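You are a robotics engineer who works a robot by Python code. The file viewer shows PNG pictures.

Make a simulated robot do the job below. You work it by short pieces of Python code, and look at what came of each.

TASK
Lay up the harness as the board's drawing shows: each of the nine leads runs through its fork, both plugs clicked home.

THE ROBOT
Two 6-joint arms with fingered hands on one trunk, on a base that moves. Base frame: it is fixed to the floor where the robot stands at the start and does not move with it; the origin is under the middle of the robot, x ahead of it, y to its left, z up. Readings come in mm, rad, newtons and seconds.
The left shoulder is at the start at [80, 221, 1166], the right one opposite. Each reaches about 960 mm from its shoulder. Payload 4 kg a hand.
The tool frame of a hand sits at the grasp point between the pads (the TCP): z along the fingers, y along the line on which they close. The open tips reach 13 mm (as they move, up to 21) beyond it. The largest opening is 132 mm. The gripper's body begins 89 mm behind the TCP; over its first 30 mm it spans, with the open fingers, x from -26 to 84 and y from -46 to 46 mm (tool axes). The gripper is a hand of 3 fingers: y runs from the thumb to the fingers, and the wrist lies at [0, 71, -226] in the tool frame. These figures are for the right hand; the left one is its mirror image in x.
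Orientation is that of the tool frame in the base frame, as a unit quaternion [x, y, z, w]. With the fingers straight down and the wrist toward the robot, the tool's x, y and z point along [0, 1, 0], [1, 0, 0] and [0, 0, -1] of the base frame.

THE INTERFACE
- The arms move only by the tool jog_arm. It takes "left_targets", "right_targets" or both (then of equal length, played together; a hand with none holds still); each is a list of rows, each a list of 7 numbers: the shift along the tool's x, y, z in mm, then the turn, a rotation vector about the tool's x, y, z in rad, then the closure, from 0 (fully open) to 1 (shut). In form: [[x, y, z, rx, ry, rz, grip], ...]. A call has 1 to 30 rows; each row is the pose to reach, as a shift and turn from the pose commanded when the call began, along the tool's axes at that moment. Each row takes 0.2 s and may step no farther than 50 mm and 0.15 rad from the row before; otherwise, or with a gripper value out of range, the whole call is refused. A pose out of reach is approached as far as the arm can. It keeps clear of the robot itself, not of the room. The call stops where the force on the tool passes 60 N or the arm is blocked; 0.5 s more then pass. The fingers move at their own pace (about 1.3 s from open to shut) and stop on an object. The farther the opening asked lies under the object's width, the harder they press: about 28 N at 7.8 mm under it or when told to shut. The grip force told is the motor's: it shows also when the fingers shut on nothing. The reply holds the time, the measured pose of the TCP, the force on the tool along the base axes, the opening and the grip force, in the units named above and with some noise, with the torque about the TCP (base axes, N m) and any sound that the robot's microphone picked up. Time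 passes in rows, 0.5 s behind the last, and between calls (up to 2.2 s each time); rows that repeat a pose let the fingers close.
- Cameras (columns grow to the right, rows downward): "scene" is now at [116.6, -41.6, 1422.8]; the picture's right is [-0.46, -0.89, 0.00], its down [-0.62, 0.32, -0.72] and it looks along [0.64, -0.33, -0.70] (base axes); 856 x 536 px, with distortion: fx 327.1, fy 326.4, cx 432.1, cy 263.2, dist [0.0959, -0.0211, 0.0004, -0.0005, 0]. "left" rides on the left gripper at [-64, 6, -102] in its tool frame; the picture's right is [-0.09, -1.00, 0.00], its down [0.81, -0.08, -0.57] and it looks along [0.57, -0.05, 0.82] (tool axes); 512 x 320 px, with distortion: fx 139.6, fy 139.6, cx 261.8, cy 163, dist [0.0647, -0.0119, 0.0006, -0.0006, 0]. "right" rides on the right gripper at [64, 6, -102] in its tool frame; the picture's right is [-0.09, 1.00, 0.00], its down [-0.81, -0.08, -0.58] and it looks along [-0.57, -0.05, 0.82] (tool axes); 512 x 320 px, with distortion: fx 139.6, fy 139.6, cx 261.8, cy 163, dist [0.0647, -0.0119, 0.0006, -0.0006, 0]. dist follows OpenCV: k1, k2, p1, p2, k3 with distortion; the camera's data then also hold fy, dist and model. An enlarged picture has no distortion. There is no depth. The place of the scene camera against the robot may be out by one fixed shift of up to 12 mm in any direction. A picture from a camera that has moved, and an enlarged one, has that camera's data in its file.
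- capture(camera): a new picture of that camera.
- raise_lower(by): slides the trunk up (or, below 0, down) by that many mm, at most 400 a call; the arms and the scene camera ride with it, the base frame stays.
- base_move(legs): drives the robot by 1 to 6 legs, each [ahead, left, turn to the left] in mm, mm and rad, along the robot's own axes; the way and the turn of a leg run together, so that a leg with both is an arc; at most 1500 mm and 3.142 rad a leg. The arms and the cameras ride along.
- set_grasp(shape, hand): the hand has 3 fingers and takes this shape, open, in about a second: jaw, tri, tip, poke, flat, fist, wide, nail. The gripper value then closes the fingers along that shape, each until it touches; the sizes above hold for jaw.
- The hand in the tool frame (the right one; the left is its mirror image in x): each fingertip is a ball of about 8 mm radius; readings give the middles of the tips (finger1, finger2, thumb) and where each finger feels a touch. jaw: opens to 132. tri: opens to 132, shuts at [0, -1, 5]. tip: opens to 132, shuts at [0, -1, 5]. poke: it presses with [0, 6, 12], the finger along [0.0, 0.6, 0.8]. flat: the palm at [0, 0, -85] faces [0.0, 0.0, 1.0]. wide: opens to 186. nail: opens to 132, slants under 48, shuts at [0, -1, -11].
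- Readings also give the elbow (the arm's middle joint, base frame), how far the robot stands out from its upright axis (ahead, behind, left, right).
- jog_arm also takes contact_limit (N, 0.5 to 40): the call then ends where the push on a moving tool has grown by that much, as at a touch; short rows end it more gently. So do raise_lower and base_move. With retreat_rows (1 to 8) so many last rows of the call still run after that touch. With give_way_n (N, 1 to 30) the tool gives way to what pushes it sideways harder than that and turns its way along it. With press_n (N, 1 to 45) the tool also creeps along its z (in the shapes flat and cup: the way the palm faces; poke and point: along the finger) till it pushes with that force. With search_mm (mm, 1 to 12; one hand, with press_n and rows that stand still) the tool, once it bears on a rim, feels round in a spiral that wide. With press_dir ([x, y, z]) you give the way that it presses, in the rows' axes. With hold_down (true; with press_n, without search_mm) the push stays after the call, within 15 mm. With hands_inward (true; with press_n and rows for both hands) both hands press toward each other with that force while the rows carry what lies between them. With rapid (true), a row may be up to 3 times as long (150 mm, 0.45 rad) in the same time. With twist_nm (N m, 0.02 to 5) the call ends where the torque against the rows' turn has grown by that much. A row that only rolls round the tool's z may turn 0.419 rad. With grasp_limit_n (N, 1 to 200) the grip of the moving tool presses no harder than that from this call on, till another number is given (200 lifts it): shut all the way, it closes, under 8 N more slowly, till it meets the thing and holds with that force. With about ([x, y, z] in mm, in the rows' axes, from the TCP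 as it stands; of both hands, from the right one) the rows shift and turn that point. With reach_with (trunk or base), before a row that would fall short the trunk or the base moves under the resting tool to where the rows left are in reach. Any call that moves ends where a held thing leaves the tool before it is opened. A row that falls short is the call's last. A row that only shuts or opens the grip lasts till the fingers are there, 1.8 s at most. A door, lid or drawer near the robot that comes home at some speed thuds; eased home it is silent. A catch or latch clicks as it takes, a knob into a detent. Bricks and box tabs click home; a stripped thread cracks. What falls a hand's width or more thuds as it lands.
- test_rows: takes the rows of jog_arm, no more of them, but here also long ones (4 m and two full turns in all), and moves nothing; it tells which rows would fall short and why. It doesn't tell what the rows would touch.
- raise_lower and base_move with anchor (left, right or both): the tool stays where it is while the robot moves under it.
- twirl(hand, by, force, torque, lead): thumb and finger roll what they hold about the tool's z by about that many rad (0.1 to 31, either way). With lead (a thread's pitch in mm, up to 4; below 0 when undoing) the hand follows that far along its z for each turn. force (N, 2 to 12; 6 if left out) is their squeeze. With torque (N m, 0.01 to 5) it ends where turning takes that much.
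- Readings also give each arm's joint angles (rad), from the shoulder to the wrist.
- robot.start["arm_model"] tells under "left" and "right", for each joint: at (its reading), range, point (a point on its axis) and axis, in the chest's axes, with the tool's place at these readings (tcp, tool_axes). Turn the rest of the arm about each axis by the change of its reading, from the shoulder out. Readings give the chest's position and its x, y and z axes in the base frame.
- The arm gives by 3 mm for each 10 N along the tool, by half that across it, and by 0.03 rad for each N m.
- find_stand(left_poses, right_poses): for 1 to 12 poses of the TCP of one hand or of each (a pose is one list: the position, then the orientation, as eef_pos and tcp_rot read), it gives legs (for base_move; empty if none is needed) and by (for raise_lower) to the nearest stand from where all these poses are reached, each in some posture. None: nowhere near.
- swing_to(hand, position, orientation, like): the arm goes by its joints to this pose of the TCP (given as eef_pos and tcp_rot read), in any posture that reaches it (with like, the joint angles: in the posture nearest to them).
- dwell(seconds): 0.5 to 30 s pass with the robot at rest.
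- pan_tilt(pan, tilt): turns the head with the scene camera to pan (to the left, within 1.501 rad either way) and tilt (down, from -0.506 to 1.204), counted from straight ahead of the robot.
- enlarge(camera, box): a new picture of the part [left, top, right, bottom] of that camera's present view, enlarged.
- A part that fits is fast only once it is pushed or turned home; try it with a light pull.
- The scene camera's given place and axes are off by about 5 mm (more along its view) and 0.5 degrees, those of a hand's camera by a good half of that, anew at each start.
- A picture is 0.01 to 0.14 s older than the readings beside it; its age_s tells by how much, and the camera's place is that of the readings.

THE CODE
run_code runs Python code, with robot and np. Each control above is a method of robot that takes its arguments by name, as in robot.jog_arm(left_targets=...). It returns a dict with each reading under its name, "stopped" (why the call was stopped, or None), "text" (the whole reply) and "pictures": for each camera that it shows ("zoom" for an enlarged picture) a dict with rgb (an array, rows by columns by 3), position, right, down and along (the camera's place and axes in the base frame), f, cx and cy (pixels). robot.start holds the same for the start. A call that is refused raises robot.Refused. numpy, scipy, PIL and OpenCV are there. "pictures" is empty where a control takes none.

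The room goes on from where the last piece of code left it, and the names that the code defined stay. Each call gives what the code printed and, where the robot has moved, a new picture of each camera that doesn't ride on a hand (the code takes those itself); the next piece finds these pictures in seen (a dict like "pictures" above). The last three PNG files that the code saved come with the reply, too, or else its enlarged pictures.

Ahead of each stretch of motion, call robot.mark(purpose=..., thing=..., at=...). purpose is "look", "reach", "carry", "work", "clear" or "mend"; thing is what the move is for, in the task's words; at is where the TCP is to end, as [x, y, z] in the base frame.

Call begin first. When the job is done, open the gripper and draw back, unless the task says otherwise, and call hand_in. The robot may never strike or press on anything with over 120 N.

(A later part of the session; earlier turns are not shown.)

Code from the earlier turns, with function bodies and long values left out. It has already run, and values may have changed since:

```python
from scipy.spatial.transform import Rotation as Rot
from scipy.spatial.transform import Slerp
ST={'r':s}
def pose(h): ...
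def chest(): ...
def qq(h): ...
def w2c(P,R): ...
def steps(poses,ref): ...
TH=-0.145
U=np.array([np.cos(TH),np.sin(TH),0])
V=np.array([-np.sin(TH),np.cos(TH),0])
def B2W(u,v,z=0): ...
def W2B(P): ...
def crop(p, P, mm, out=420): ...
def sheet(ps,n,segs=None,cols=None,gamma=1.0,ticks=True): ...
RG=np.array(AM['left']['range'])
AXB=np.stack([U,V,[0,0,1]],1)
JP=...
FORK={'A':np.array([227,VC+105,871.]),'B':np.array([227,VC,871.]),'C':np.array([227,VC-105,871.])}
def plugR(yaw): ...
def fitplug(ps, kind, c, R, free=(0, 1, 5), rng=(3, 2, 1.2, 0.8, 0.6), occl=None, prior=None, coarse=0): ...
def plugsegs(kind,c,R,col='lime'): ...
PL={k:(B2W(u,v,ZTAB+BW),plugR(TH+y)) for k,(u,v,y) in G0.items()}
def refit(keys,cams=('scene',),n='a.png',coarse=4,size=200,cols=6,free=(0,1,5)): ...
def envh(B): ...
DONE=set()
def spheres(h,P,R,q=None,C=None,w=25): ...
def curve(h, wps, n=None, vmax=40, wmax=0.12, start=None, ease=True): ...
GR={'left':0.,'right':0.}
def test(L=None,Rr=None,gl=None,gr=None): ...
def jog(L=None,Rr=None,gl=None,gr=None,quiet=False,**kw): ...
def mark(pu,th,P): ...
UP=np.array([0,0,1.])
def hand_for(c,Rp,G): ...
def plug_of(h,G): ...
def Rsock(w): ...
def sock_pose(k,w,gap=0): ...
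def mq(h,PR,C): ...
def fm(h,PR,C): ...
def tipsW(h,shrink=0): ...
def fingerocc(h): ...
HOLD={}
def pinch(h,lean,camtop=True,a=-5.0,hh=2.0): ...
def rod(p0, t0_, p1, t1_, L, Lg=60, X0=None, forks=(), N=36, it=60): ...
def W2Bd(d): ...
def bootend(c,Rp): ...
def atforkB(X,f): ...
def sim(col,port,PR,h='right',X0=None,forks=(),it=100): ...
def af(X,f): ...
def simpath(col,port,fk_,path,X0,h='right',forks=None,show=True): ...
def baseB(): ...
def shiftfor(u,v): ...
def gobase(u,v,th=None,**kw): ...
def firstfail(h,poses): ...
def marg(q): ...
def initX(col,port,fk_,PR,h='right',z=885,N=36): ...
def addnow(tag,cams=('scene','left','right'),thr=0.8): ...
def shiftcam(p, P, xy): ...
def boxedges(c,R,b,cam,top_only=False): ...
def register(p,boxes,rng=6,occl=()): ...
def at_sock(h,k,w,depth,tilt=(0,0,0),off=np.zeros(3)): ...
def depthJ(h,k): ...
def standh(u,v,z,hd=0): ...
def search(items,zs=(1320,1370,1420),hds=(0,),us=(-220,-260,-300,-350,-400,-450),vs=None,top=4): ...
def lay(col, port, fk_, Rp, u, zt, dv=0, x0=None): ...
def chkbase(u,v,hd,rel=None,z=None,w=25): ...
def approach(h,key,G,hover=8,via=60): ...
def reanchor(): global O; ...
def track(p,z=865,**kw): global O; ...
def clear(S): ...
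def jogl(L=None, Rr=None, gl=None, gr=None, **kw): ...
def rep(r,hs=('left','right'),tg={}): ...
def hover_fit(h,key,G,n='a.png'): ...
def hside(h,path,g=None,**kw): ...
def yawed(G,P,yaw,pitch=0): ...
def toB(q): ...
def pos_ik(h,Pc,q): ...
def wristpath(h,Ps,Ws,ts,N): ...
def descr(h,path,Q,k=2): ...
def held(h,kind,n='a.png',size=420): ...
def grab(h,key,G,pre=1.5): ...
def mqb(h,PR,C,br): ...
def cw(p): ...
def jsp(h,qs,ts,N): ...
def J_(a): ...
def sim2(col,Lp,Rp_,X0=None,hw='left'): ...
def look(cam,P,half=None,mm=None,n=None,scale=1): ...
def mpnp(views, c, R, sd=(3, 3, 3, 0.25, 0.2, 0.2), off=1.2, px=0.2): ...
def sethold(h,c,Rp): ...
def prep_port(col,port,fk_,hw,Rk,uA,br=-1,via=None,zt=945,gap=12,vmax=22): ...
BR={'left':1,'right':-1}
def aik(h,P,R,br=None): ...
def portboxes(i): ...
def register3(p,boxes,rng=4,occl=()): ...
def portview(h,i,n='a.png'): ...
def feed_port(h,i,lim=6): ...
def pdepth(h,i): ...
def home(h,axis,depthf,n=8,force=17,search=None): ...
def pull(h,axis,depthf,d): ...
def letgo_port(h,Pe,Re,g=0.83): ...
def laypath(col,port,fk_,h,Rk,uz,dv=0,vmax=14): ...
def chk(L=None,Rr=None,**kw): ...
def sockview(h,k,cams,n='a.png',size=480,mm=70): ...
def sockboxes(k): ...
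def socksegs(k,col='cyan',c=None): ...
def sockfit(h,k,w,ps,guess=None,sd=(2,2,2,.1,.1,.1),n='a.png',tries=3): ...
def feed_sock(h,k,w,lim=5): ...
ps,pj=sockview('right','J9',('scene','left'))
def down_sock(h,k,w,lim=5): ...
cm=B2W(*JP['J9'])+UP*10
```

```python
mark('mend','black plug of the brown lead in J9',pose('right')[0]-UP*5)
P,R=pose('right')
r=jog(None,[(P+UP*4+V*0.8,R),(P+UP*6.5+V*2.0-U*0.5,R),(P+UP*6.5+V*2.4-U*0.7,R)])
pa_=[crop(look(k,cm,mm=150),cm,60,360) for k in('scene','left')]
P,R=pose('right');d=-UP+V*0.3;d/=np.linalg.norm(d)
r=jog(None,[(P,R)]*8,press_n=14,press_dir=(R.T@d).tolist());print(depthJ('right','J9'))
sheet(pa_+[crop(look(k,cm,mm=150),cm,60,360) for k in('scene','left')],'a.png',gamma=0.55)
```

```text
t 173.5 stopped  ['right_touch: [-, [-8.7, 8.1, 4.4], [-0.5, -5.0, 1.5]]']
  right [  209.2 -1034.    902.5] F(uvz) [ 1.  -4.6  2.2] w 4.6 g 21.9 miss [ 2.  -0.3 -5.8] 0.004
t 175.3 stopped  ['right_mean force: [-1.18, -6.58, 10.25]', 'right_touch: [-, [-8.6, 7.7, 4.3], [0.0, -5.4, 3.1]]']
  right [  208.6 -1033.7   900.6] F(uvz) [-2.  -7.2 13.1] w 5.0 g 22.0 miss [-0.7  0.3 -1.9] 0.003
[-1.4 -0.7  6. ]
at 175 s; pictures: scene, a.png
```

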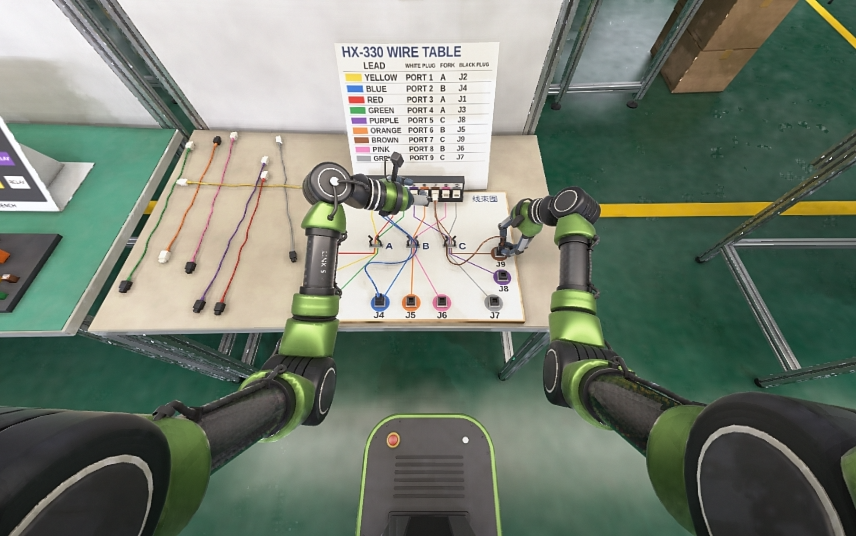

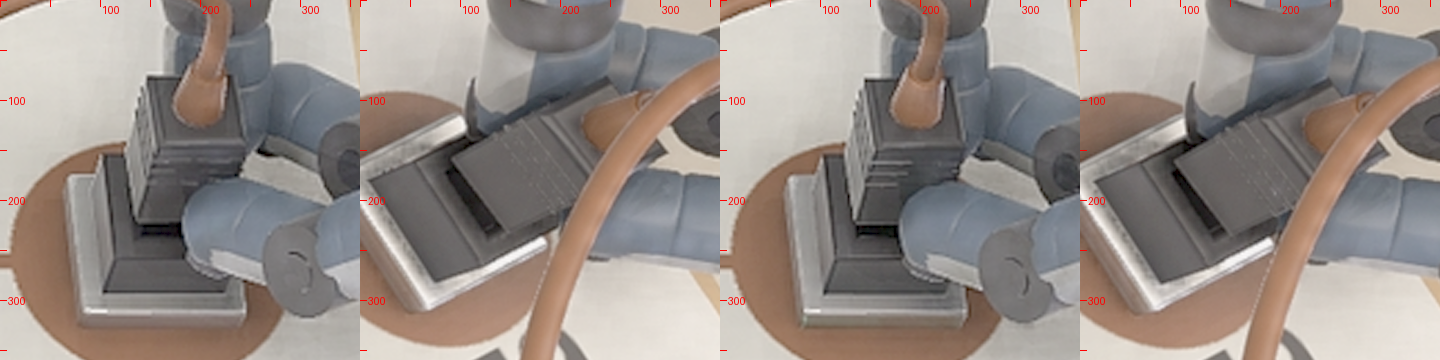

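```python
P,R=pose('right')
r=jog(None,[(P-V*0.4-U*0.6,R)]*8,press_n=21,press_dir=(R.T@-UP).tolist());print(depthJ('right','J9'))
sheet([crop(look(k,cm,mm=150),cm,60,400) for k in('scene','left')],'a.png',gamma=0.55)
```

```text
t 177.2 stopped  ['right_mean force: [-1.32, -6.05, 20.03]', 'right_touch: [-, [-9.2, 9.6, 5.2], [1.0, -4.3, 2.8]]']
  right [  209.4 -1032.7   900.5] F(uvz) [-1.2 -5.8 21.4] w 4.9 g 21.7 miss [ 1.5  1.4 -0.1] 0.003
[-2.3 -1.7  6.1]
at 177 s; pictures: scene, a.png
```

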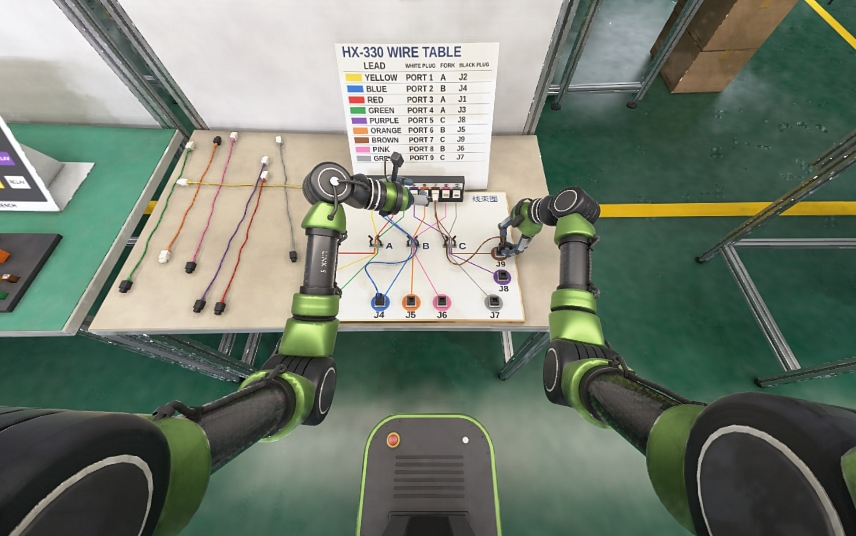

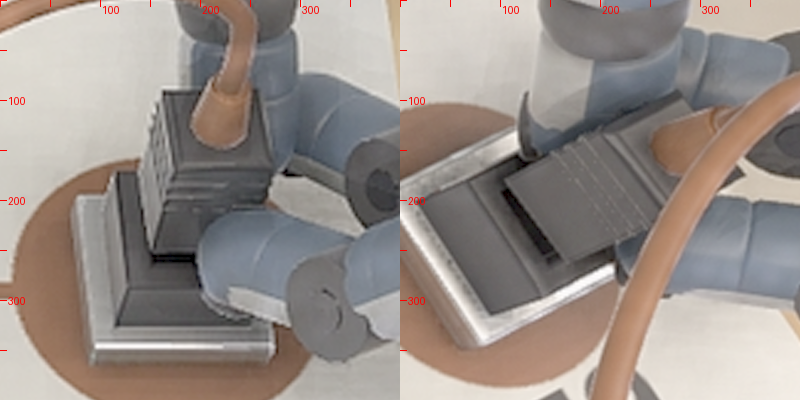

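```python
P,R=pose('right')
r=jog(None,[(P+UP*5-V*1,R),(P+UP*10.5-V*2,R),(P+UP*10.5-V*2,R)])
P,R=pose('right');c_in=B2W(*JP['J9'])+UP*(11+3.0)
tp=[t for t,_r in tipsW('right')];mid=(tp[1]+tp[2])/2;print('pinch rel. plug centre',AXB.T@(mid-c_in))
mv=UP*(c_in[2]+4.5-mid[2])+V*((c_in-mid)@V-1.5);print(AXB.T@mv)
r=jog(None,[(P,R),(P,R),(P+mv*0.5,R),(P+mv,R),(P+mv,R),(P+mv,R),(P+mv,R)],gr=[0.87,0.84,0.84,0.84,0.9,1,1],grasp_limit_n=22)
sethold('right',c_in,Rsock(-V))
sheet([crop(look(k,cm,mm=150),cm,60,400) for k in('scene','left')],'a.png',gamma=0.55)
```

```text
t 177.9 stopped  ['right_touch: [-, [-8.6, 9.7, 5.0], [0.8, -3.8, 1.5]]']
  right [  207.  -1032.    901.7] F(uvz) [ 2.  -1.   0.8] w 4.0 g 22.1 miss [-2.4  2.7 -9.3] 0.007
pinch rel. plug centre [-1.47 -5.24 -3.88]
[-0.    3.74  8.38]
t 181.9 stopped  ['right_mean force: [1.0, 0.01, 0.58]', 'right_touch: [-, [-9.3, 9.6, 4.1], [-2.1, -4.4, 1.6]]']
  right [  207.5 -1027.1   910.8] F(uvz) [ 2.6 -0.   0.3] w 10.7 g 20.5 miss [0.5 1.2 0.7] 0.003
tips [[-3.9, 11.4, 13.5], [-5.1, -12.4, 0.7], [-7.0, 12.7, -1.0]]
at 182 s; pictures: scene, a.png
```

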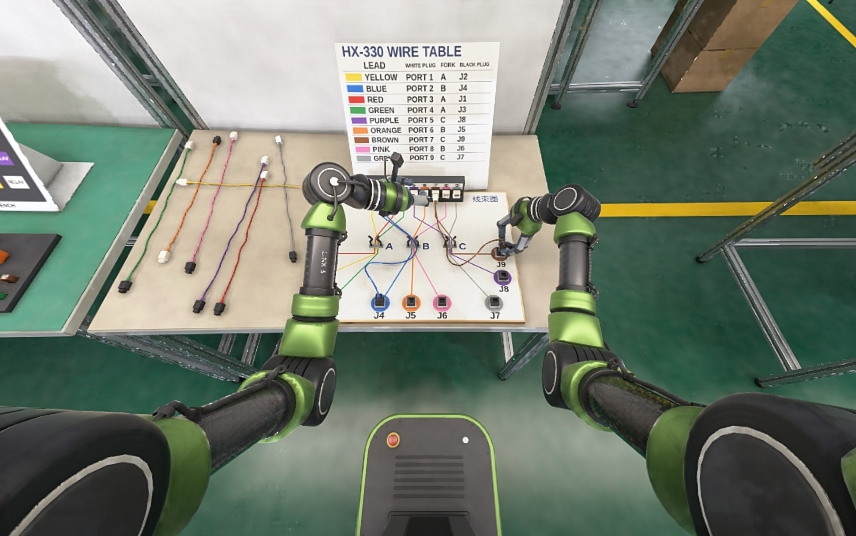

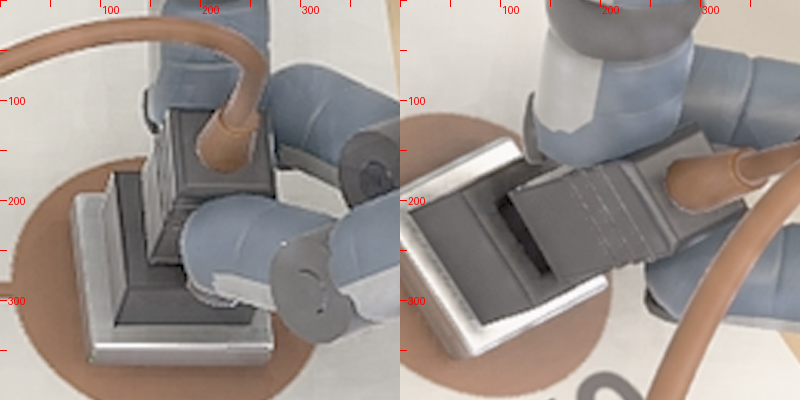

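```python
P,R=pose('right');r=jog(None,[(P+U*1.5,R)]*2)
ok=home('right',-UP,lambda:depthJ('right','J9'),n=8,force=17);print(ok)
sheet([crop(look(k,cm,mm=150),cm,60,400) for k in('scene','left')],'a.png',gamma=0.55)
```

```text
t 182.5 stopped  ['right_touch: [-, [-8.8, 10.3, 3.9], [-2.4, -3.4, 1.7]]']
  right [  208.  -1027.    910.9] F(uvz) [-0.7  1.4  2.8] w 9.9 g 21.4 miss [-1.   0.1  0.1] 0.0
t 184.3 stopped  ['right_mean force: [-0.55, -0.19, 11.43]', 'right_touch: [-, [-8.6, 9.6, 4.1], [-2.8, -4.0, 2.2]]', 'heard: snap']
  right [  209.  -1028.6   904.3] F(uvz) [-0.  -0.6 15.6] w 10.6 g 21.7 miss [ 1.3 -2.1 -6.6] 0.004
depth [-1.6  1.4 12.6]
t 185.4 stopped  ['right_mean force: [1.93, -0.59, 0.06]', 'right_touch: [-, [-9.1, 9.9, 4.6], [-1.7, -3.7, 2.3]]']
  right [  207.4 -1028.1   906. ] F(uvz) [ 2.4 -0.9 -0.4] w 10.9 g 21.4 miss [-1.6  0.5 -8.6] 0.004
pull -0.1 N depth [ 0.1  1.  10.9]
t 186.1 stopped  ['right_mean force: [2.4, -1.69, 0.56]', 'right_touch: [-, [-8.8, 10.8, 4.5], [-2.0, -4.2, 1.8]]']
  right [  207.6 -1026.4   906.6] F(uvz) [ 3.5 -1.2 -0.4] w 10.8 g 22.3 miss [ 0.2  1.7 -1.7] 0.003
pull -0.6 N depth [-0.1 -0.7 10.3]
False
at 186 s; pictures: scene, a.png
```

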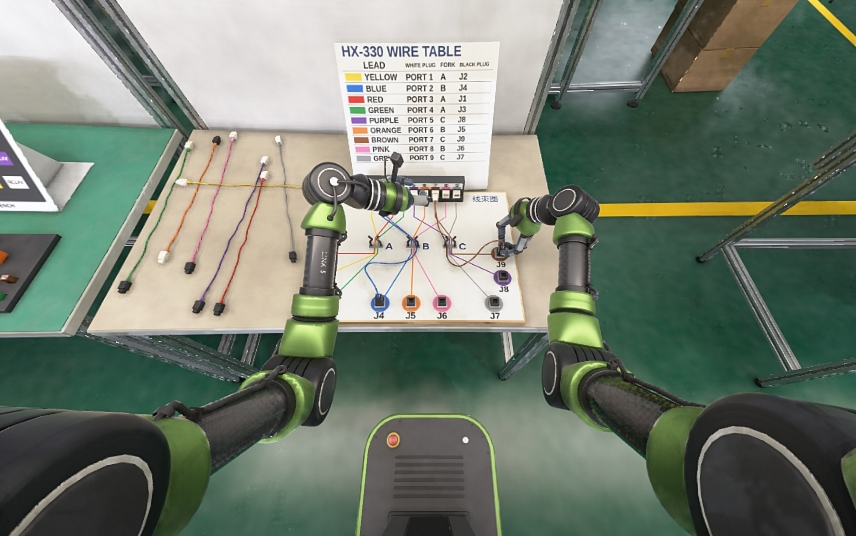

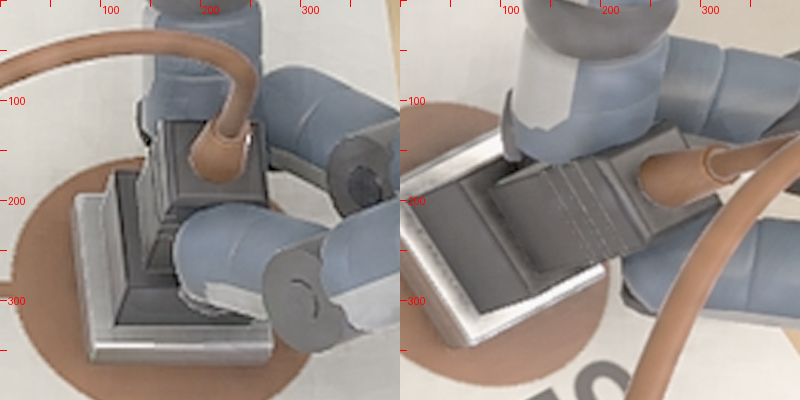

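```python
import time
mark('work','brown lead black plug',pose('right')[0]+UP*3)
print(depthJ('right','J9'))
ok=pull('right',-UP,lambda:depthJ('right','J9'),3);print(ok)
ps,pj=sockview('right','J9',('scene','right'))
```

```text
[-0.1 -0.7 10.3]
t 187.0 stopped  ['right_mean force: [1.92, -0.21, -3.47]', 'right_touch: [-, [-9.6, 9.9, 4.8], [-1.3, -3.4, 3.6]]']
  right [  207.5 -1028.1   909.1] F(uvz) [ 2.4 -0.9 -2.7] w 8.6 g 22.2 miss [-0.1 -1.7 -0.5] 0.0
pull 3.5 N depth [-0.   1.1  7.8]
True
register scene [-0.9  0.4 -0.5] score 0.51 125
register right [-0.6 -1.  -0.9] score 0.65 47
at 187 s; pictures: scene, a.png
```

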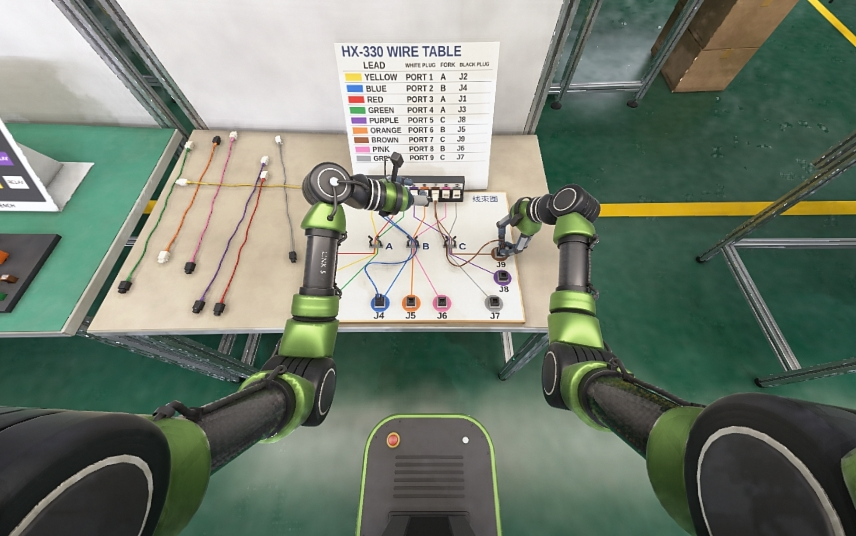

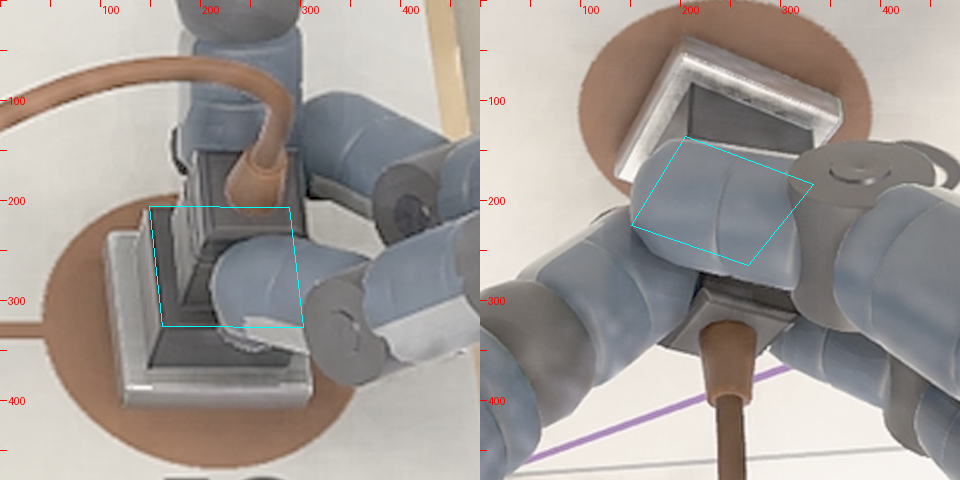

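```python
DONE.add('J9')
refit([('purple','w'),('purple','k'),('red','w'),('red','k')],n='a.png',size=240)
GW=pinch('left',1.0,True,a=-5.5)
for ct,ln in((False,.7),(False,.8),(True,.7)):
  GK=pinch('right',ln,ct,a=-5.5)
  it=[('left',hand_for(*PL['purple','w'],GW)),('right',hand_for(*PL['purple','k'],GK))]
  for bl in(1,-1):
    for br in(-1,1):
      BR['left']=bl;BR['right']=br
      print(ct,ln,bl,br,search(it,zs=(1350,1400,1450),hds=(-.5,-.25,0,.25,.5),us=(-260,-300,-350,-400),vs=(-500,-420,-340,-260,-180,-100),top=2))
BR['left']=1;BR['right']=-1
print(qq('right'),qq('left'))
```

```text
('purple', 'w') [ 560.33 -283.5   860.3 ] -0.075 moved [1.5 0.5 0. ] err 0.14
('purple', 'k') [  54.11 -246.46  860.3 ] 3.08 moved [ 0.2 -0.1  0. ] err 0.16
('red', 'w') [ 494.94 -297.1   860.3 ] -0.037 moved [1.5 0.6 0. ] err 0.14
('red', 'k') [  47.2  -296.74  860.3 ] -3.135 moved [1.7 1.2 0. ] err 0.13
False 0.7 1 -1 [(0.4, -300, -260, 1450, -0.5, [0.4, 0.44]), (0.37, -350, -260, 1400, -0.5, [0.37, 0.41])]
False 0.7 1 1 [(0.38, -260, -340, 1450, -0.5, [0.43, 0.38]), (0.37, -300, -420, 1350, -0.5, [0.41, 0.37])]
False 0.7 -1 -1 [(0.44, -300, -260, 1450, -0.5, [0.58, 0.44]), (0.41, -350, -260, 1400, -0.5, [0.55, 0.41])]
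False 0.7 -1 1 [(0.39, -300, -420, 1450, -0.25, [0.42, 0.39]), (0.38, -260, -340, 1450, -0.5, [0.64, 0.38])]
False 0.8 1 -1 [(0.4, -300, -260, 1450, -0.5, [0.4, 0.43]), (0.34, -260, -340, 1450, -0.5, [0.43, 0.34])]
False 0.8 1 1 [(0.43, -260, -340, 1450, -0.5, [0.43, 0.43]), (0.43, -260, -340, 1450, -0.25, [0.44, 0.43])]
False 0.8 -1 -1 [(0.43, -300, -260, 1450, -0.5, [0.58, 0.43]), (0.38, -260, -260, 1450, -0.5, [0.63, 0.38])]
False 0.8 -1 1 [(0.45, -260, -420, 1450, -0.25, [0.69, 0.45]), (0.43, -260, -420, 1350, -0.5, [0.62, 0.43])]
True 0.7 1 -1 [(0.13, -260, -340, 1450, -0.5, [0.43, 0.13]), (0.11, -300, -260, 1450, -0.5, [0.4, 0.11])]
True 0.7 1 1 [(0.05, -400, -180, 1350, -0.5, [0.05, 0.07]), (0.03, -350, -260, 1400, -0.5, [0.37, 0.03])]
True 0.7 -1 -1 [(0.13, -260, -340, 1450, -0.5, [0.64, 0.13]), (0.11, -300, -260, 1450, -0.5, [0.58, 0.11])]
True 0.7 -1 1 [(0.05, -400, -180, 1350, -0.5, [0.05, 0.07]), (0.03, -350, -260, 1400, -0.5, [0.55, 0.03])]
[ 0.17  0.28  0.    1.46  0.69 -1.3   2.51] [-0.08  0.23  0.    1.81 -2.16  1.53 -2.11]
at 187 s; pictures: a.png
```

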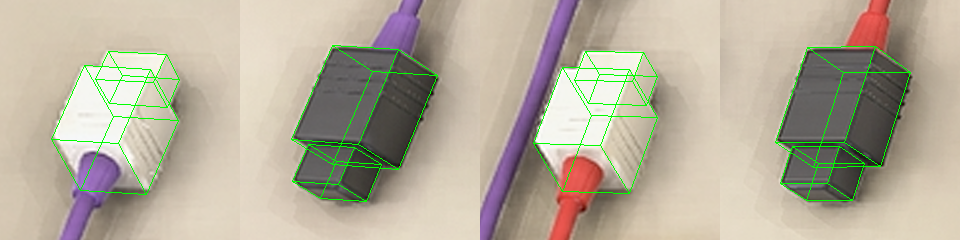

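```python
GW=pinch('left',1.0,True,a=-5.5);GK=pinch('right',.75,False,a=-5.5)
it=[('left',hand_for(*PL['purple','w'],GW)),('right',hand_for(*PL['purple','k'],GK))]
for hd in(0,-.25,-.5):
    for s in search(it,zs=(1400,1450),hds=(hd,),us=(-260,-300,-350,-400),vs=(-580,-500,-420,-340,-260,-180),top=3):
        C=standh(s[1],s[2],s[3],hd);print(s,[mq(h,PR,C).round(2).tolist() for h,PR in it])
print(RG)
import inspect
```

```text
(0.14, -260, -260, 1400, 0, [0.34, 0.14]) [[-0.33, 0.69, 0.0, 0.64, -2.5, 0.66, -2.4], [-0.46, 0.09, 0.0, 1.67, 0.69, -1.77, 2.86]]
(0.13, -260, -340, 1450, 0, [0.15, 0.13]) [[-0.19, 0.71, 0.0, 0.45, -2.26, 0.62, -2.76], [-0.62, 0.2, 0.0, 1.38, 0.68, -1.53, 2.87]]
(0.07, -260, -500, 1450, 0, [0.07, 0.07]) [[0.09, 0.64, 0.0, 0.57, -2.23, 0.86, -2.93], [-0.85, 0.57, 0.0, 0.82, 0.68, -1.24, 2.94]]
(0.28, -260, -260, 1450, -0.25, [0.38, 0.28]) [[-0.06, 0.49, 0.0, 0.83, -2.48, 0.66, -2.43], [-0.68, 0.25, 0.0, 1.32, 0.68, -1.64, 2.72]]
(0.28, -300, -340, 1450, -0.25, [0.32, 0.28]) [[0.1, 0.59, 0.0, 0.66, -2.33, 0.72, -2.68], [-0.79, 0.49, 0.0, 0.96, 0.68, -1.48, 2.72]]
(0.25, -260, -180, 1450, -0.25, [0.26, 0.25]) [[-0.2, 0.65, 0.0, 0.56, -2.5, 0.5, -2.37], [-0.52, 0.17, 0.0, 1.42, 0.66, -1.76, 2.61]]
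(0.4, -300, -260, 1450, -0.5, [0.4, 0.45]) [[0.26, 0.43, 0.0, 0.92, -2.46, 0.73, -2.48], [-0.86, 0.56, 0.0, 0.84, 0.66, -1.55, 2.55]]
(0.37, -350, -260, 1400, -0.5, [0.37, 0.4]) [[0.28, 0.57, 0.0, 0.85, -2.49, 0.8, -2.44], [-0.83, 0.72, 0.0, 0.7, 0.66, -1.59, 2.55]]
(0.34, -260, -260, 1450, -0.5, [0.34, 0.37]) [[0.24, 0.3, 0.0, 1.13, -2.52, 0.78, -2.39], [-0.88, 0.42, 0.0, 1.07, 0.67, -1.61, 2.63]]
[[-1.87  1.87]
 [-1.15  2.16]
 [ 0.    0.  ]
 [ 0.03  2.57]
 [-2.86  2.86]
 [-2.01  2.01]
 [-3.    3.  ]]
at 187 s; pictures: none, as the robot has not moved
```

```python
print(ST['r']['text'][-900:])
for stnd in((-310,-300,1450,-.35),(-300,-340,1450,-.3),(-300,-380,1450,-.35),(-320,-340,1450,-.45)):
    C=standh(*stnd);print(stnd,[fm(h,PR,C) for h,PR in it]);chk([it[0][1]],[it[1][1]],C=C)
```

```text
.11]
left_elbow: [154.7, -495.2, 1092.5]
right_eef_pos: [486.5, -959.8, 906.0]
right_tcp_rot: [0.822, -0.549, -0.108, -0.107]
right_contact_force: [2.2, -1.2, -2.7]
right_mean force: [1.92, -0.21, -3.47]
right_ft_torque: [-0.03, -0.03, -0.01]
right_grip_width: 8.6
right_grasp_force: 22.2
right_shape: tip
right_fingertips: [[11.5, -1.3, -0.4], [-12.1, 13.7, 4.9], [-0.4, -8.8, 1.6]]
right_touch: [-, [-9.6, 9.9, 4.8], [-1.3, -3.4, 3.6]]
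right_joint angles: [0.166, 0.276, 0.0, 1.461, 0.689, -1.304, 2.508]
right_elbow: [104.4, -945.4, 1100.9]
right joints allow a turn about the tool's z of: [0.349, -1.396]
trunk travel left (down, up): [-703.0, 137.0]
robot x, y, heading: [-76.2, -674.8, -0.145]
stands out: [678.0, 290.0, 297.0, 365.0]
chest position: [-71.1, -675.6, 1449.9]
chest axes: [[0.9895, -0.1443, -0.0035], [0.1443, 0.9895, 0.0006], [0.0034, -0.0011, 1.0]]
head pan, tilt: [0.0, 1.051]
(-310, -300, 1450, -0.35) ['0.39 [0.2, 0.6, 0.7, -2.4, 0.7, -2.6]', '0.37 [-0.8, 0.5, 0.9, 0.7, -1.5, 2.6]']
left 1 rows; joint margin 0.39@0 jump 0.00 clear tips -20@0 fingers -7 body 17 cam 77 arm 133 q_end [ 0.15  0.57  0.    0.7  -2.37  0.69 -2.61]
right 1 rows; joint margin 0.37@0 jump 0.00 clear tips -20@0 fingers 1 body 37 cam 20 arm 162 q_end [-0.8   0.53  0.    0.88  0.68 -1.51  2.63]
arm-arm 18@0
right plug clearance min -21@0 end -21
(-300, -340, 1450, -0.3) ['0.35 [0.2, 0.5, 0.8, -2.4, 0.7, -2.7]', '0.30 [-0.8, 0.5, 0.9, 0.7, -1.5, 2.7]']
left 1 rows; joint margin 0.35@0 jump 0.00 clear tips -20@0 fingers -7 body 17 cam 77 arm 131 q_end [ 0.16  0.54  0.    0.75 -2.36  0.75 -2.65]
right 1 rows; joint margin 0.30@0 jump 0.00 clear tips -20@0 fingers 1 body 37 cam 20 arm 162 q_end [-0.83  0.53  0.    0.89  0.68 -1.46  2.7 ]
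arm-arm 9@0
right plug clearance min -21@0 end -21
(-300, -380, 1450, -0.35) ['0.31 [0.3, 0.5, 0.9, -2.4, 0.8, -2.7]', '0.32 [-0.9, 0.7, 0.6, 0.7, -1.3, 2.7]']
left 1 rows; joint margin 0.31@0 jump 0.00 clear tips -20@0 fingers -7 body 17 cam 77 arm 129 q_end [ 0.3   0.48  0.    0.85 -2.35  0.84 -2.69]
right 1 rows; joint margin 0.32@0 jump 0.00 clear tips -20@0 fingers 1 body 37 cam 20 arm 169 q_end [-0.93  0.68  0.    0.62  0.7  -1.34  2.66]
arm-arm -7@0
right plug clearance min -21@0 end -21
(-320, -340, 1450, -0.45) ['0.34 [0.4, 0.5, 0.8, -2.4, 0.8, -2.7]', '0.02 [-0.9, 0.8, 0.3, 0.7, -1.3, 2.5]']
left 1 rows; joint margin 0.34@0 jump 0.00 clear tips -20@0 fingers -7 body 17 cam 77 arm 129 q_end [ 0.35  0.5   0.    0.82 -2.36  0.8  -2.66]
right 1 rows; joint margin 0.02@0 jump 0.00 clear tips -20@0 fingers 1 body 37 cam 20 arm 178 q_end [-0.93  0.84  0.    0.32  0.71 -1.29  2.49]
arm-arm 2@0
right plug clearance min -21@0 end -21
at 187 s; pictures: none, as the robot has not moved
```

```python
def armarm(it,C):
    S=[]
    for h,PR in it:
        q=mq(h,PR,C)
        if q is None: return -99
        S.append(spheres(h,*PR,q,C))
    a,b=S;A=np.array([x[0] for x in a]);Bb=np.array([x[0] for x in b])
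    return float((np.linalg.norm(A[:,None]-Bb[None],axis=2)-np.array([x[1] for x in a])[:,None]-np.array([x[1] for x in b])[None]).min())
def search2(it,zs,hds,us,vs,top=5,m0=0.3,d0=60):
    out=[]
    for z in zs:
      for hd in hds:
        for u in us:
          for v in vs:
            C=standh(u,v,z,hd);m=[marg(mq(h,PR,C)) for h,PR in it]
            if min(m)<0.05: continue
            d=armarm(it[:2],C);out.append((round(min(min(m)/m0,d/d0),2),u,v,z,hd,[round(float(a),2) for a in m],round(d)))
    out.sort(key=lambda a:-a[0])
    for o in out[:top]: print(o)
    return out
o=search2(it,(1400,1450),(-.2,-.35,-.5,-.65),(-280,-310,-350),(-300,-250,-200,-150,-100),top=8)
```

```text
(0.95, -310, -100, 1450, -0.65, [0.29, 0.3], 57)
(np.float64(0.85), -280, -150, 1450, -0.5, [0.27, 0.25], 52)
(np.float64(0.84), -350, -100, 1400, -0.65, [0.25, 0.26], 51)
(np.float64(0.78), -310, -150, 1450, -0.5, [0.24, 0.3], 51)
(0.77, -280, -150, 1450, -0.65, [0.24, 0.29], 46)
(0.73, -280, -200, 1450, -0.35, [0.36, 0.3], 44)
(0.73, -310, -150, 1450, -0.65, [0.31, 0.36], 44)
(np.float64(0.7), -350, -150, 1400, -0.5, [0.21, 0.23], 45)
at 187 s; pictures: none, as the robot has not moved
```

```python
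ST_P=(-305,-240,1450,-.4);C=standh(*ST_P)
print([fm(h,PR,C) for h,PR in it],armarm(it,C))
P,R=pose('right');print(W2B(P),(AXB.T@R).round(2))
qe=mq('right',it[1][1],C);q0=qq('right');print(q0,qe)
Pe=B2W(170,-1040,1030);Re=Slerp([0,1],Rot.from_matrix([R,chest()[1]@C[1].T@it[1][1][1]]))(0.3).as_matrix()
path=[(P-UP*1.2,R)]*2+curve('right',[(P-R[:,2]*28+UP*6,R),(Pe,Re)],vmax=28)
GR['right']=0.83
ok=chk(None,path);GR['right']=1.0
print(chkbase(*ST_P[:2],ST_P[3],rel={'left':w2c(*pose('left')),'right':w2c(Pe,Re)}))
```

```text
['0.40 [0.1, 0.6, 0.7, -2.4, 0.6, -2.5]', '0.40 [-0.7, 0.5, 1.0, 0.7, -1.6, 2.6]'] 31.036376489509138
[  207.53 -1028.12   909.13] [[ 0.5  -0.86 -0.1 ]
 [-0.82 -0.5   0.28]
 [-0.29 -0.06 -0.95]]
[ 0.17  0.28  0.    1.46  0.69 -1.3   2.51] [-0.74  0.47  0.    0.99  0.66 -1.61  2.58]
right 7 rows; joint margin 0.15@6 jump 0.16 clear tips 26@0 fingers 59 body 106 cam 100 arm 203 q_end [ 0.16  0.43  0.    1.61  0.7  -1.86  2.56]
arm-arm 189@6
base way {'left': (161, 9, 0.48, [304.0, -456.0, 1071.0]), 'right': (81, 0, 0.15, [128.0, -654.0, 1029.0])}
True
at 187 s; pictures: none, as the robot has not moved
```

```python
Pe=B2W(190,-1050,1025);Re=Slerp([0,1],Rot.from_matrix([R,chest()[1]@C[1].T@it[1][1][1]]))(0.15).as_matrix()
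path=[(P-UP*1.2,R)]*2+curve('right',[(P-R[:,2]*28+UP*6,R),(Pe,Re)],vmax=28)
mark('clear','brown lead black plug',Pe)
r=hside('right',path,[0.87,0.83]+[0.83]*(len(path)-2))
HOLD.pop('right',None)
cJ,RJ=sock_pose('J9',-V)
ps=[look('scene',B2W(*JP['J9'])+UP*10,mm=110),look('right',B2W(*JP['J9'])+UP*10,mm=110)]
ps=[register(p,sockboxes('J9'),occl=[(cJ,12)]) for p in ps]
sheet([crop(p,cJ,70,420) for p in ps]+[crop(look('scene',B2W(*FORK['C']),mm=200),B2W(*FORK['C'])+UP*25,130,420)],'a.png',plugsegs('k',cJ,RJ),gamma=0.6)
```

```text
t 189.5 stopped  []
  right [  191.2 -1049.7  1027.4] F(uvz) [ 0.1 -0.1 -0.9] w 22.9 g 0.0 miss [1.2 0.3 2.4] 0.004
register scene [-0.5  0.2 -0.3] score 0.59 130
register right [-0.6 -1.2 -0.9] score 0.61 118
at 190 s; pictures: scene, a.png
```

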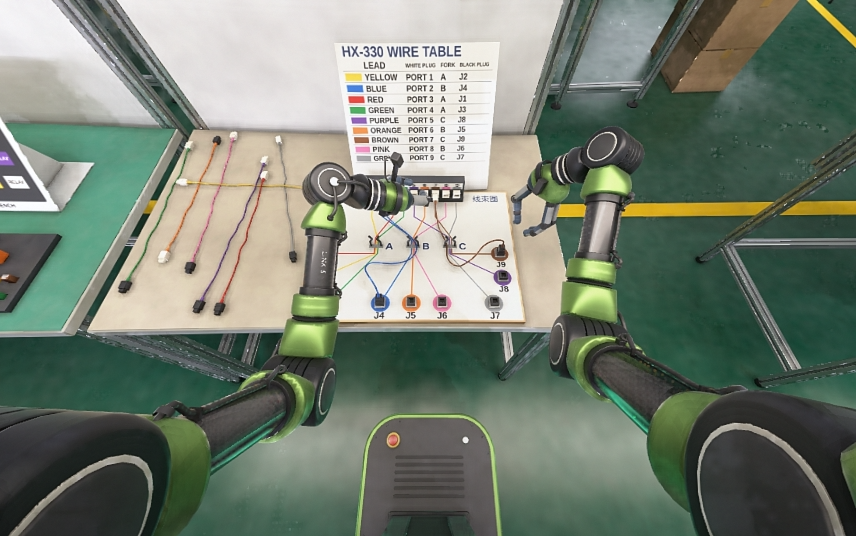

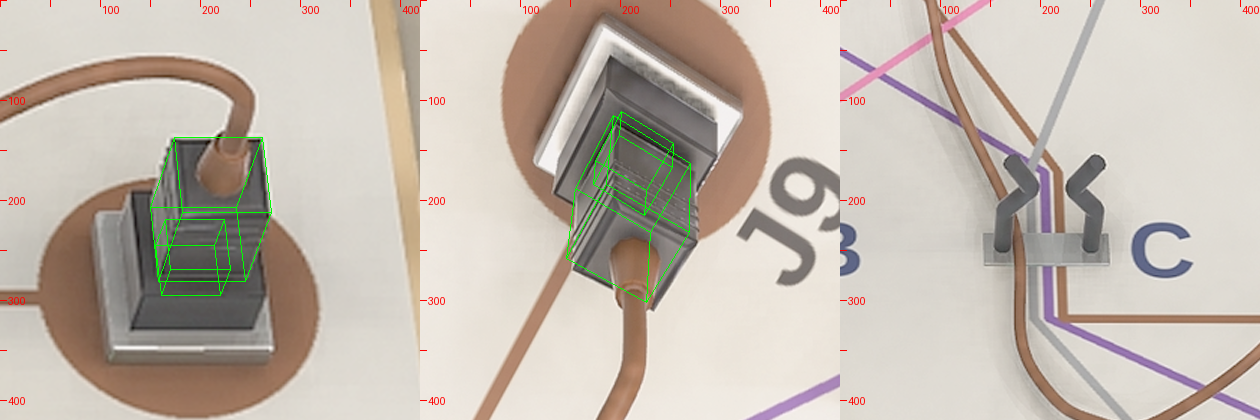

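```python
if chkbase(*ST_P[:2],ST_P[3]):
    mark('reach','purple lead',it[0][1][0])
    r=gobase(ST_P[0],ST_P[1],TH+ST_P[3])
    refit([('purple','w'),('purple','k')],n='a.png',size=300,coarse=8)
```

```text
base way {'left': (160, 1, 0.48, [305.0, -457.0, 1071.0]), 'right': (78, 0, 0.29, [144.0, -672.0, 1026.0])}
t 193.1 stopped  []
  left [ 301.9 -465.1 1073.3] F(uvz) [0.6 0.2 0.1] w 24.5 g 0.0
  right [ 141.2 -680.5 1027.5] F(uvz) [0.2 0.9 0.6] w 22.9 g 0.2
base [-305.01 -249.81] -0.402
('purple', 'w') [ 564.25 -286.1   860.3 ] -0.14 moved [ 3.9 -2.6  0. ] err 0.11
('purple', 'k') [  55.89 -245.49  860.3 ] 3.085 moved [1.8 1.  0. ] err 0.12
at 193 s; pictures: scene, a.png
```

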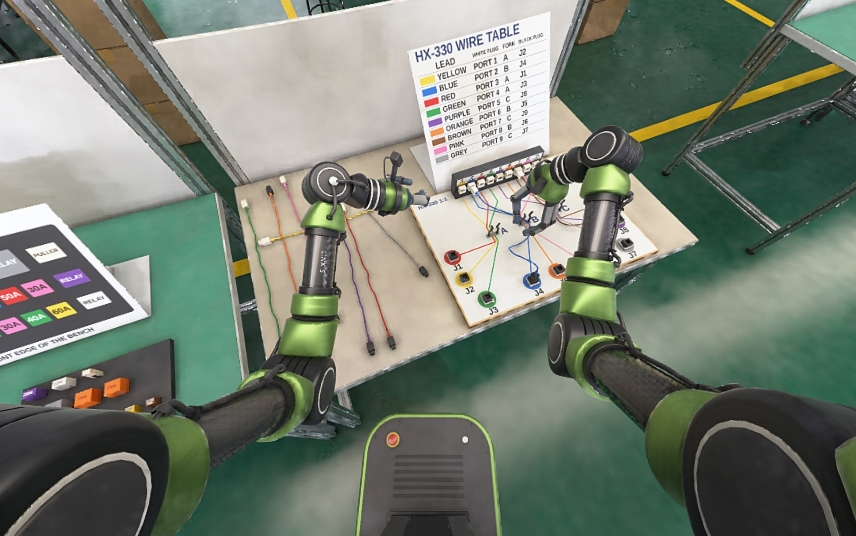

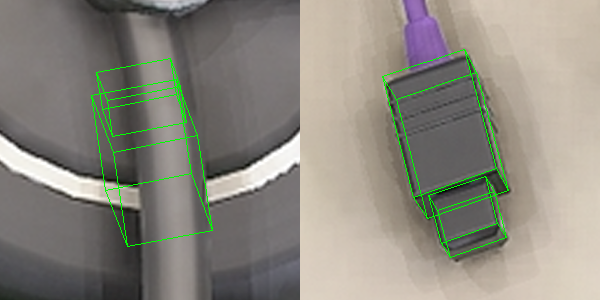

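```python
PL['purple','w']=(B2W(560.3,-283.3,860.3),plugR(TH-0.075))
def hoverpath(h,key,G,via=(),up=9,vmax=30,n=None):
    Pg,Rg_=hand_for(*PL[key],G)
    return curve(h,list(via)+[(Pg+UP*60,Rg_),(Pg+UP*up,Rg_)],vmax=vmax,n=n)
pl=hoverpath('left',('purple','w'),GW);pr=hoverpath('right',('purple','k'),GK);n=max(len(pl),len(pr))
pl=hoverpath('left',('purple','w'),GW,n=n);pr=hoverpath('right',('purple','k'),GK,n=n)
print(steps(pl,pose('left')),steps(pr,pose('right')))
ok=chk(pl,pr);print(ok);test(pl,pr,0.835,0.835)
```

```text
(np.float64(26.990855015533846), 0.05031347712183245) (np.float64(36.89917660825967), 0.06398873824248451)
left 22 rows; joint margin 0.30@16 jump 0.07 clear tips -11@21 fingers 2 body 26 cam 86 arm 140 q_end [ 0.12  0.55  0.    0.74 -2.44  0.66 -2.49]
right 22 rows; joint margin 0.10@10 jump 0.08 clear tips -11@21 fingers 10 body 46 cam 29 arm 168 q_end [-0.75  0.49  0.    0.97  0.66 -1.61  2.59]
arm-arm 20@16
True
test: every row is in reach
at 193 s; pictures: scene
```

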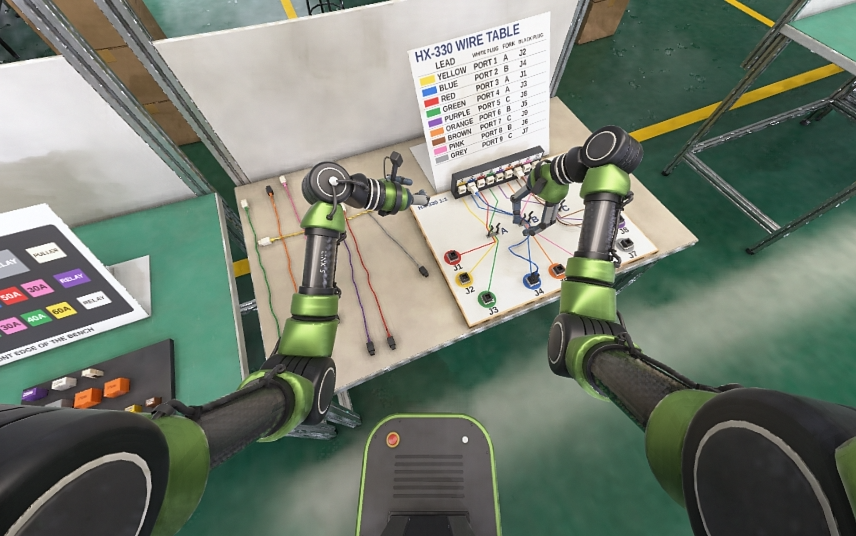

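```python
mark('reach','purple lead plugs',pl[-1][0])
r=jogl(pl,pr,0.835,0.835)
hover_fit('left',('purple','w'),GW,'a.png');hover_fit('right',('purple','k'),GK,'b.png')
```

```text
t 198.8 stopped  []
  left [ 555.6 -286.5  877.7] F(uvz) [-0.1 -0.9  0.3] w 22.7 g 0.0 miss [ 1.3  0.1 -0.1] 0.005
  right [  60.6 -242.2  875.9] F(uvz) [ 0.1  0.2 -1.1] w 22.9 g 0.0 miss [ 0.4 -0.2 -1.7] 0.006
('purple', 'w') moved [-0.5  0.1  0. ] with free z [-0.7  0.1  0.3] yaw -0.033 err 0.10
('purple', 'k') moved [2.3 1.4 0. ] with free z [3.  1.2 0.4] yaw 2.841 err 0.10
at 199 s; pictures: scene, a.png, b.png
```

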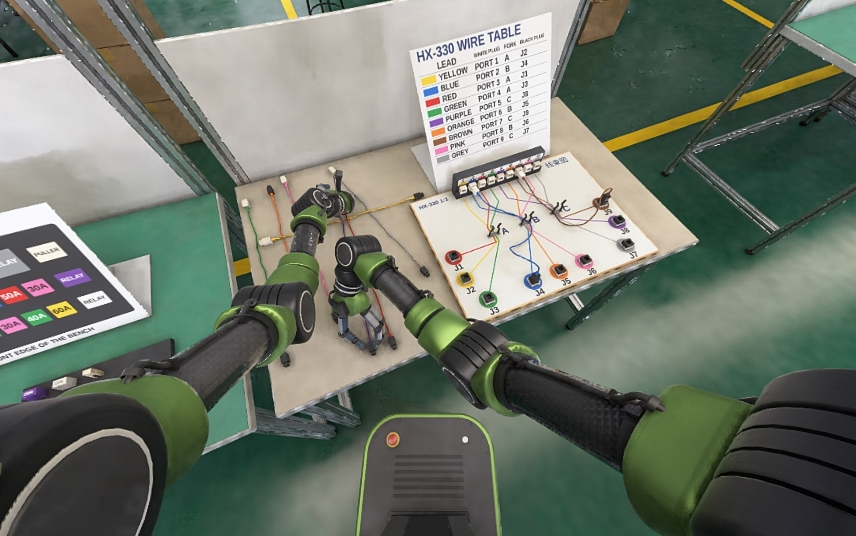

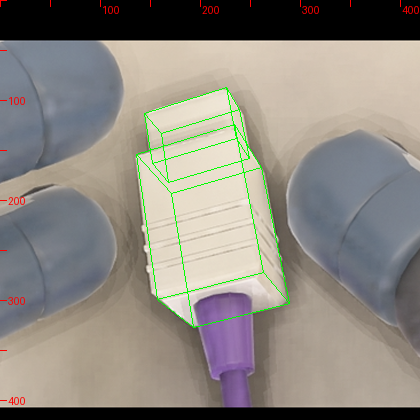

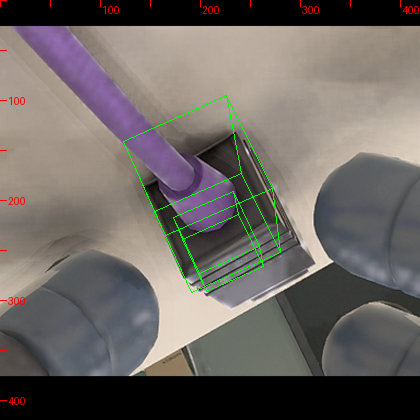

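```python
c0,R0=B2W(55.9,-245.5,860.3),plugR(TH+3.085)
p=look('right',c0,mm=80);p2=look('scene',c0,mm=80);oc=fingerocc('right')
c1,R1,e=fitplug([p],'k',c0,R0,free=(1,2),rng=(2,1.2,.8,.5),occl=oc);print((AXB.T@(c1-c0)).round(1),e)
sheet([crop(p,c0,60,420),crop(p2,c0,60,420)],'a.png',plugsegs('k',c0,R0),gamma=0.6)
sheet([crop(p,c0,60,420)],'b.png',plugsegs('k',c1,R1),gamma=0.6)
print([(R0.T@(t-c0)).round(1).tolist() for t,_ in tipsW('right')])
```

```text
[ 0.   0.4 -0.6] 0.1334921111316656
[[-4.7, 18.6, 11.9], [11.3, 9.1, 25.6], [-6.5, -21.7, 6.2]]
at 199 s; pictures: a.png, b.png
```

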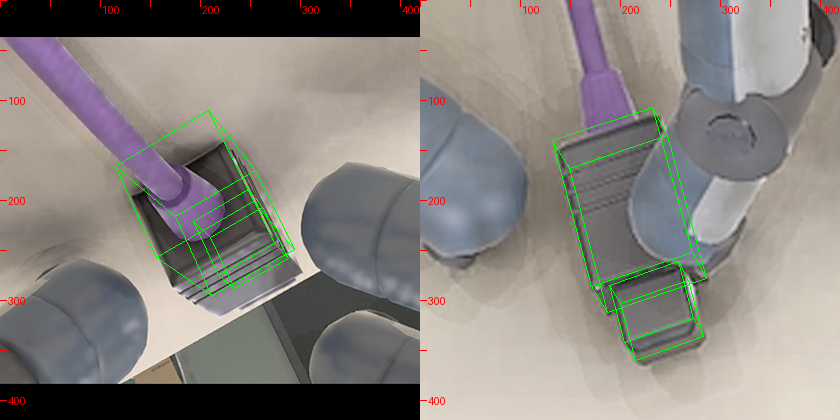

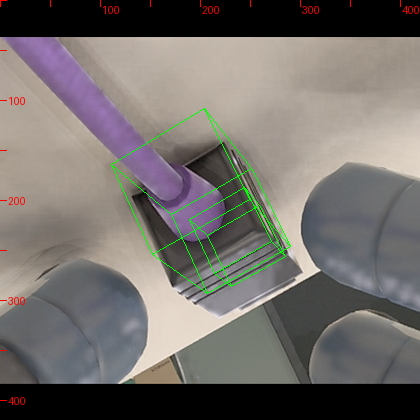

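```python
c1,R1,e=fitplug([p],'k',c0+UP*4.5-U*0.7,R0,free=(1,2),rng=(1.5,1.0,.7,.5),occl=oc);print((AXB.T@(c1-c0)).round(1),e)
sheet([crop(p,c0,60,420)],'b.png',plugsegs('k',c1,R1),gamma=0.6)
print([(R1.T@(t-c1)).round(1).tolist() for t,_ in tipsW('right')])
mark('reach','purple lead white plug',hand_for(*PL['purple','w'],GW)[0])
r=grab('left',('purple','w'),GW);held('left','w','a.png');
```

```text
[-0.7  0.1  4.6] 0.15868297525443187
[[-5.4, 18.7, 7.3], [10.6, 9.1, 21.0], [-7.2, -21.7, 1.6]]
t 200.8 stopped stopped in row 8 (left hand): the force on the tool changed by as much as w ['left_touch: [-, -, [4.5, -19.9, 14.5]]']
  left [ 553.3 -285.5  872.3] F(uvz) [-0.3 -0.2  1.6] w 18.0 g 0.1 miss [-0.7  1.2  7.1] 0.002
touch at 3.5 over the planned grasp
t 202.4 stopped  ['left_touch: [-, [9.4, 10.5, 4.7], [2.0, -3.1, 3.2]]']
  left [ 553.  -285.4  870.3] F(uvz) [-0.4 -0.2  0.7] w 8.8 g 21.9 miss [-0.2  0.1  0.5] 0.0
[[-0.2, -7.4, 18.7], [-5.6, 16.3, 4.2], [-7.3, -9.3, 5.9]]
at 202 s; pictures: scene, b.png, a.png
```

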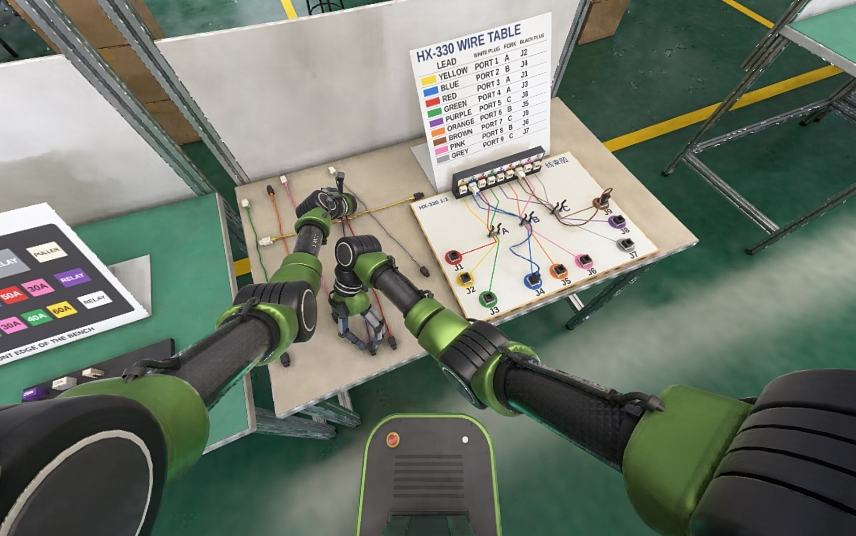

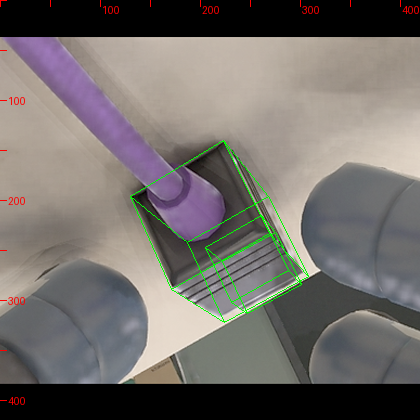

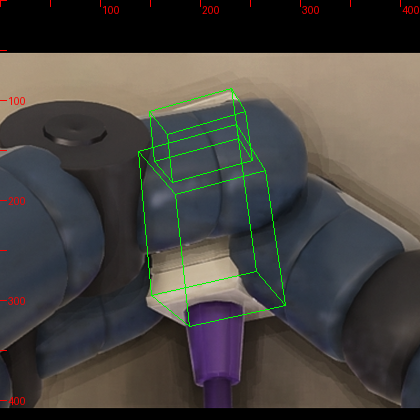

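```python
def touches(h):
    P,R=pose(h);c,Rp=plug_of(h,HOLD[h]);out=[]
    import re
    line=[l for l in ST['r']['text'].split('\n') if l.startswith(h+'_touch')]
    for m in re.findall(r'\[(-?[\d.]+), (-?[\d.]+), (-?[\d.]+)\]',line[0] if line else ''): out.append((Rp.T@(P+R@np.array(m,float)-c)).round(1).tolist())
    print(h,'contacts on plug',out)
touches('left')
PL['purple','k']=(c1,R1)
mark('reach','purple lead black plug',hand_for(*PL['purple','k'],GK)[0])
r=grab('right',('purple','k'),GK);touches('right')
c,Rp=plug_of('right',HOLD['right'])
sheet([crop(look('right',c,mm=80),c,60,420),crop(look('scene',c,mm=80),c,60,420)],'a.png',plugsegs('k',c,Rp),gamma=0.6)
```

```text
left contacts on plug [[-5.9, 11.4, 4.6], [-5.5, -4.2, 5.6]]
t 204.0 stopped stopped in row 6 (right hand): the force on the tool changed by as much as  ['right_touch: [-, -, [5.2, -18.6, 14.6]]']
  right [  59.3 -241.7  873.4] F(uvz) [ 0.1  0.7 -0.9] w 18.1 g 0.0 miss [-0.2  0.2  3.8] 0.006
touch at 0.2 over the planned grasp
t 205.4 stopped  ['right_touch: [[9.1, 9.9, 3.5], [-7.0, 1.7, 9.0], [2.8, -3.2, 1.8]]']
  right [  59.3 -241.2  872.8] F(uvz) [-0.1 -0.9  0.8] w 12.5 g 19.9 miss [-0.1  0.5  1.9] 0.0
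[[-5.0, 15.3, 2.6], [6.7, -6.1, 16.5], [-5.9, -12.4, 3.9]]
right contacts on plug [[-5.3, 8.6, 3.4], [7.5, -5.0, 6.0], [-5.3, -6.0, 3.8]]
at 205 s; pictures: scene, a.png
```

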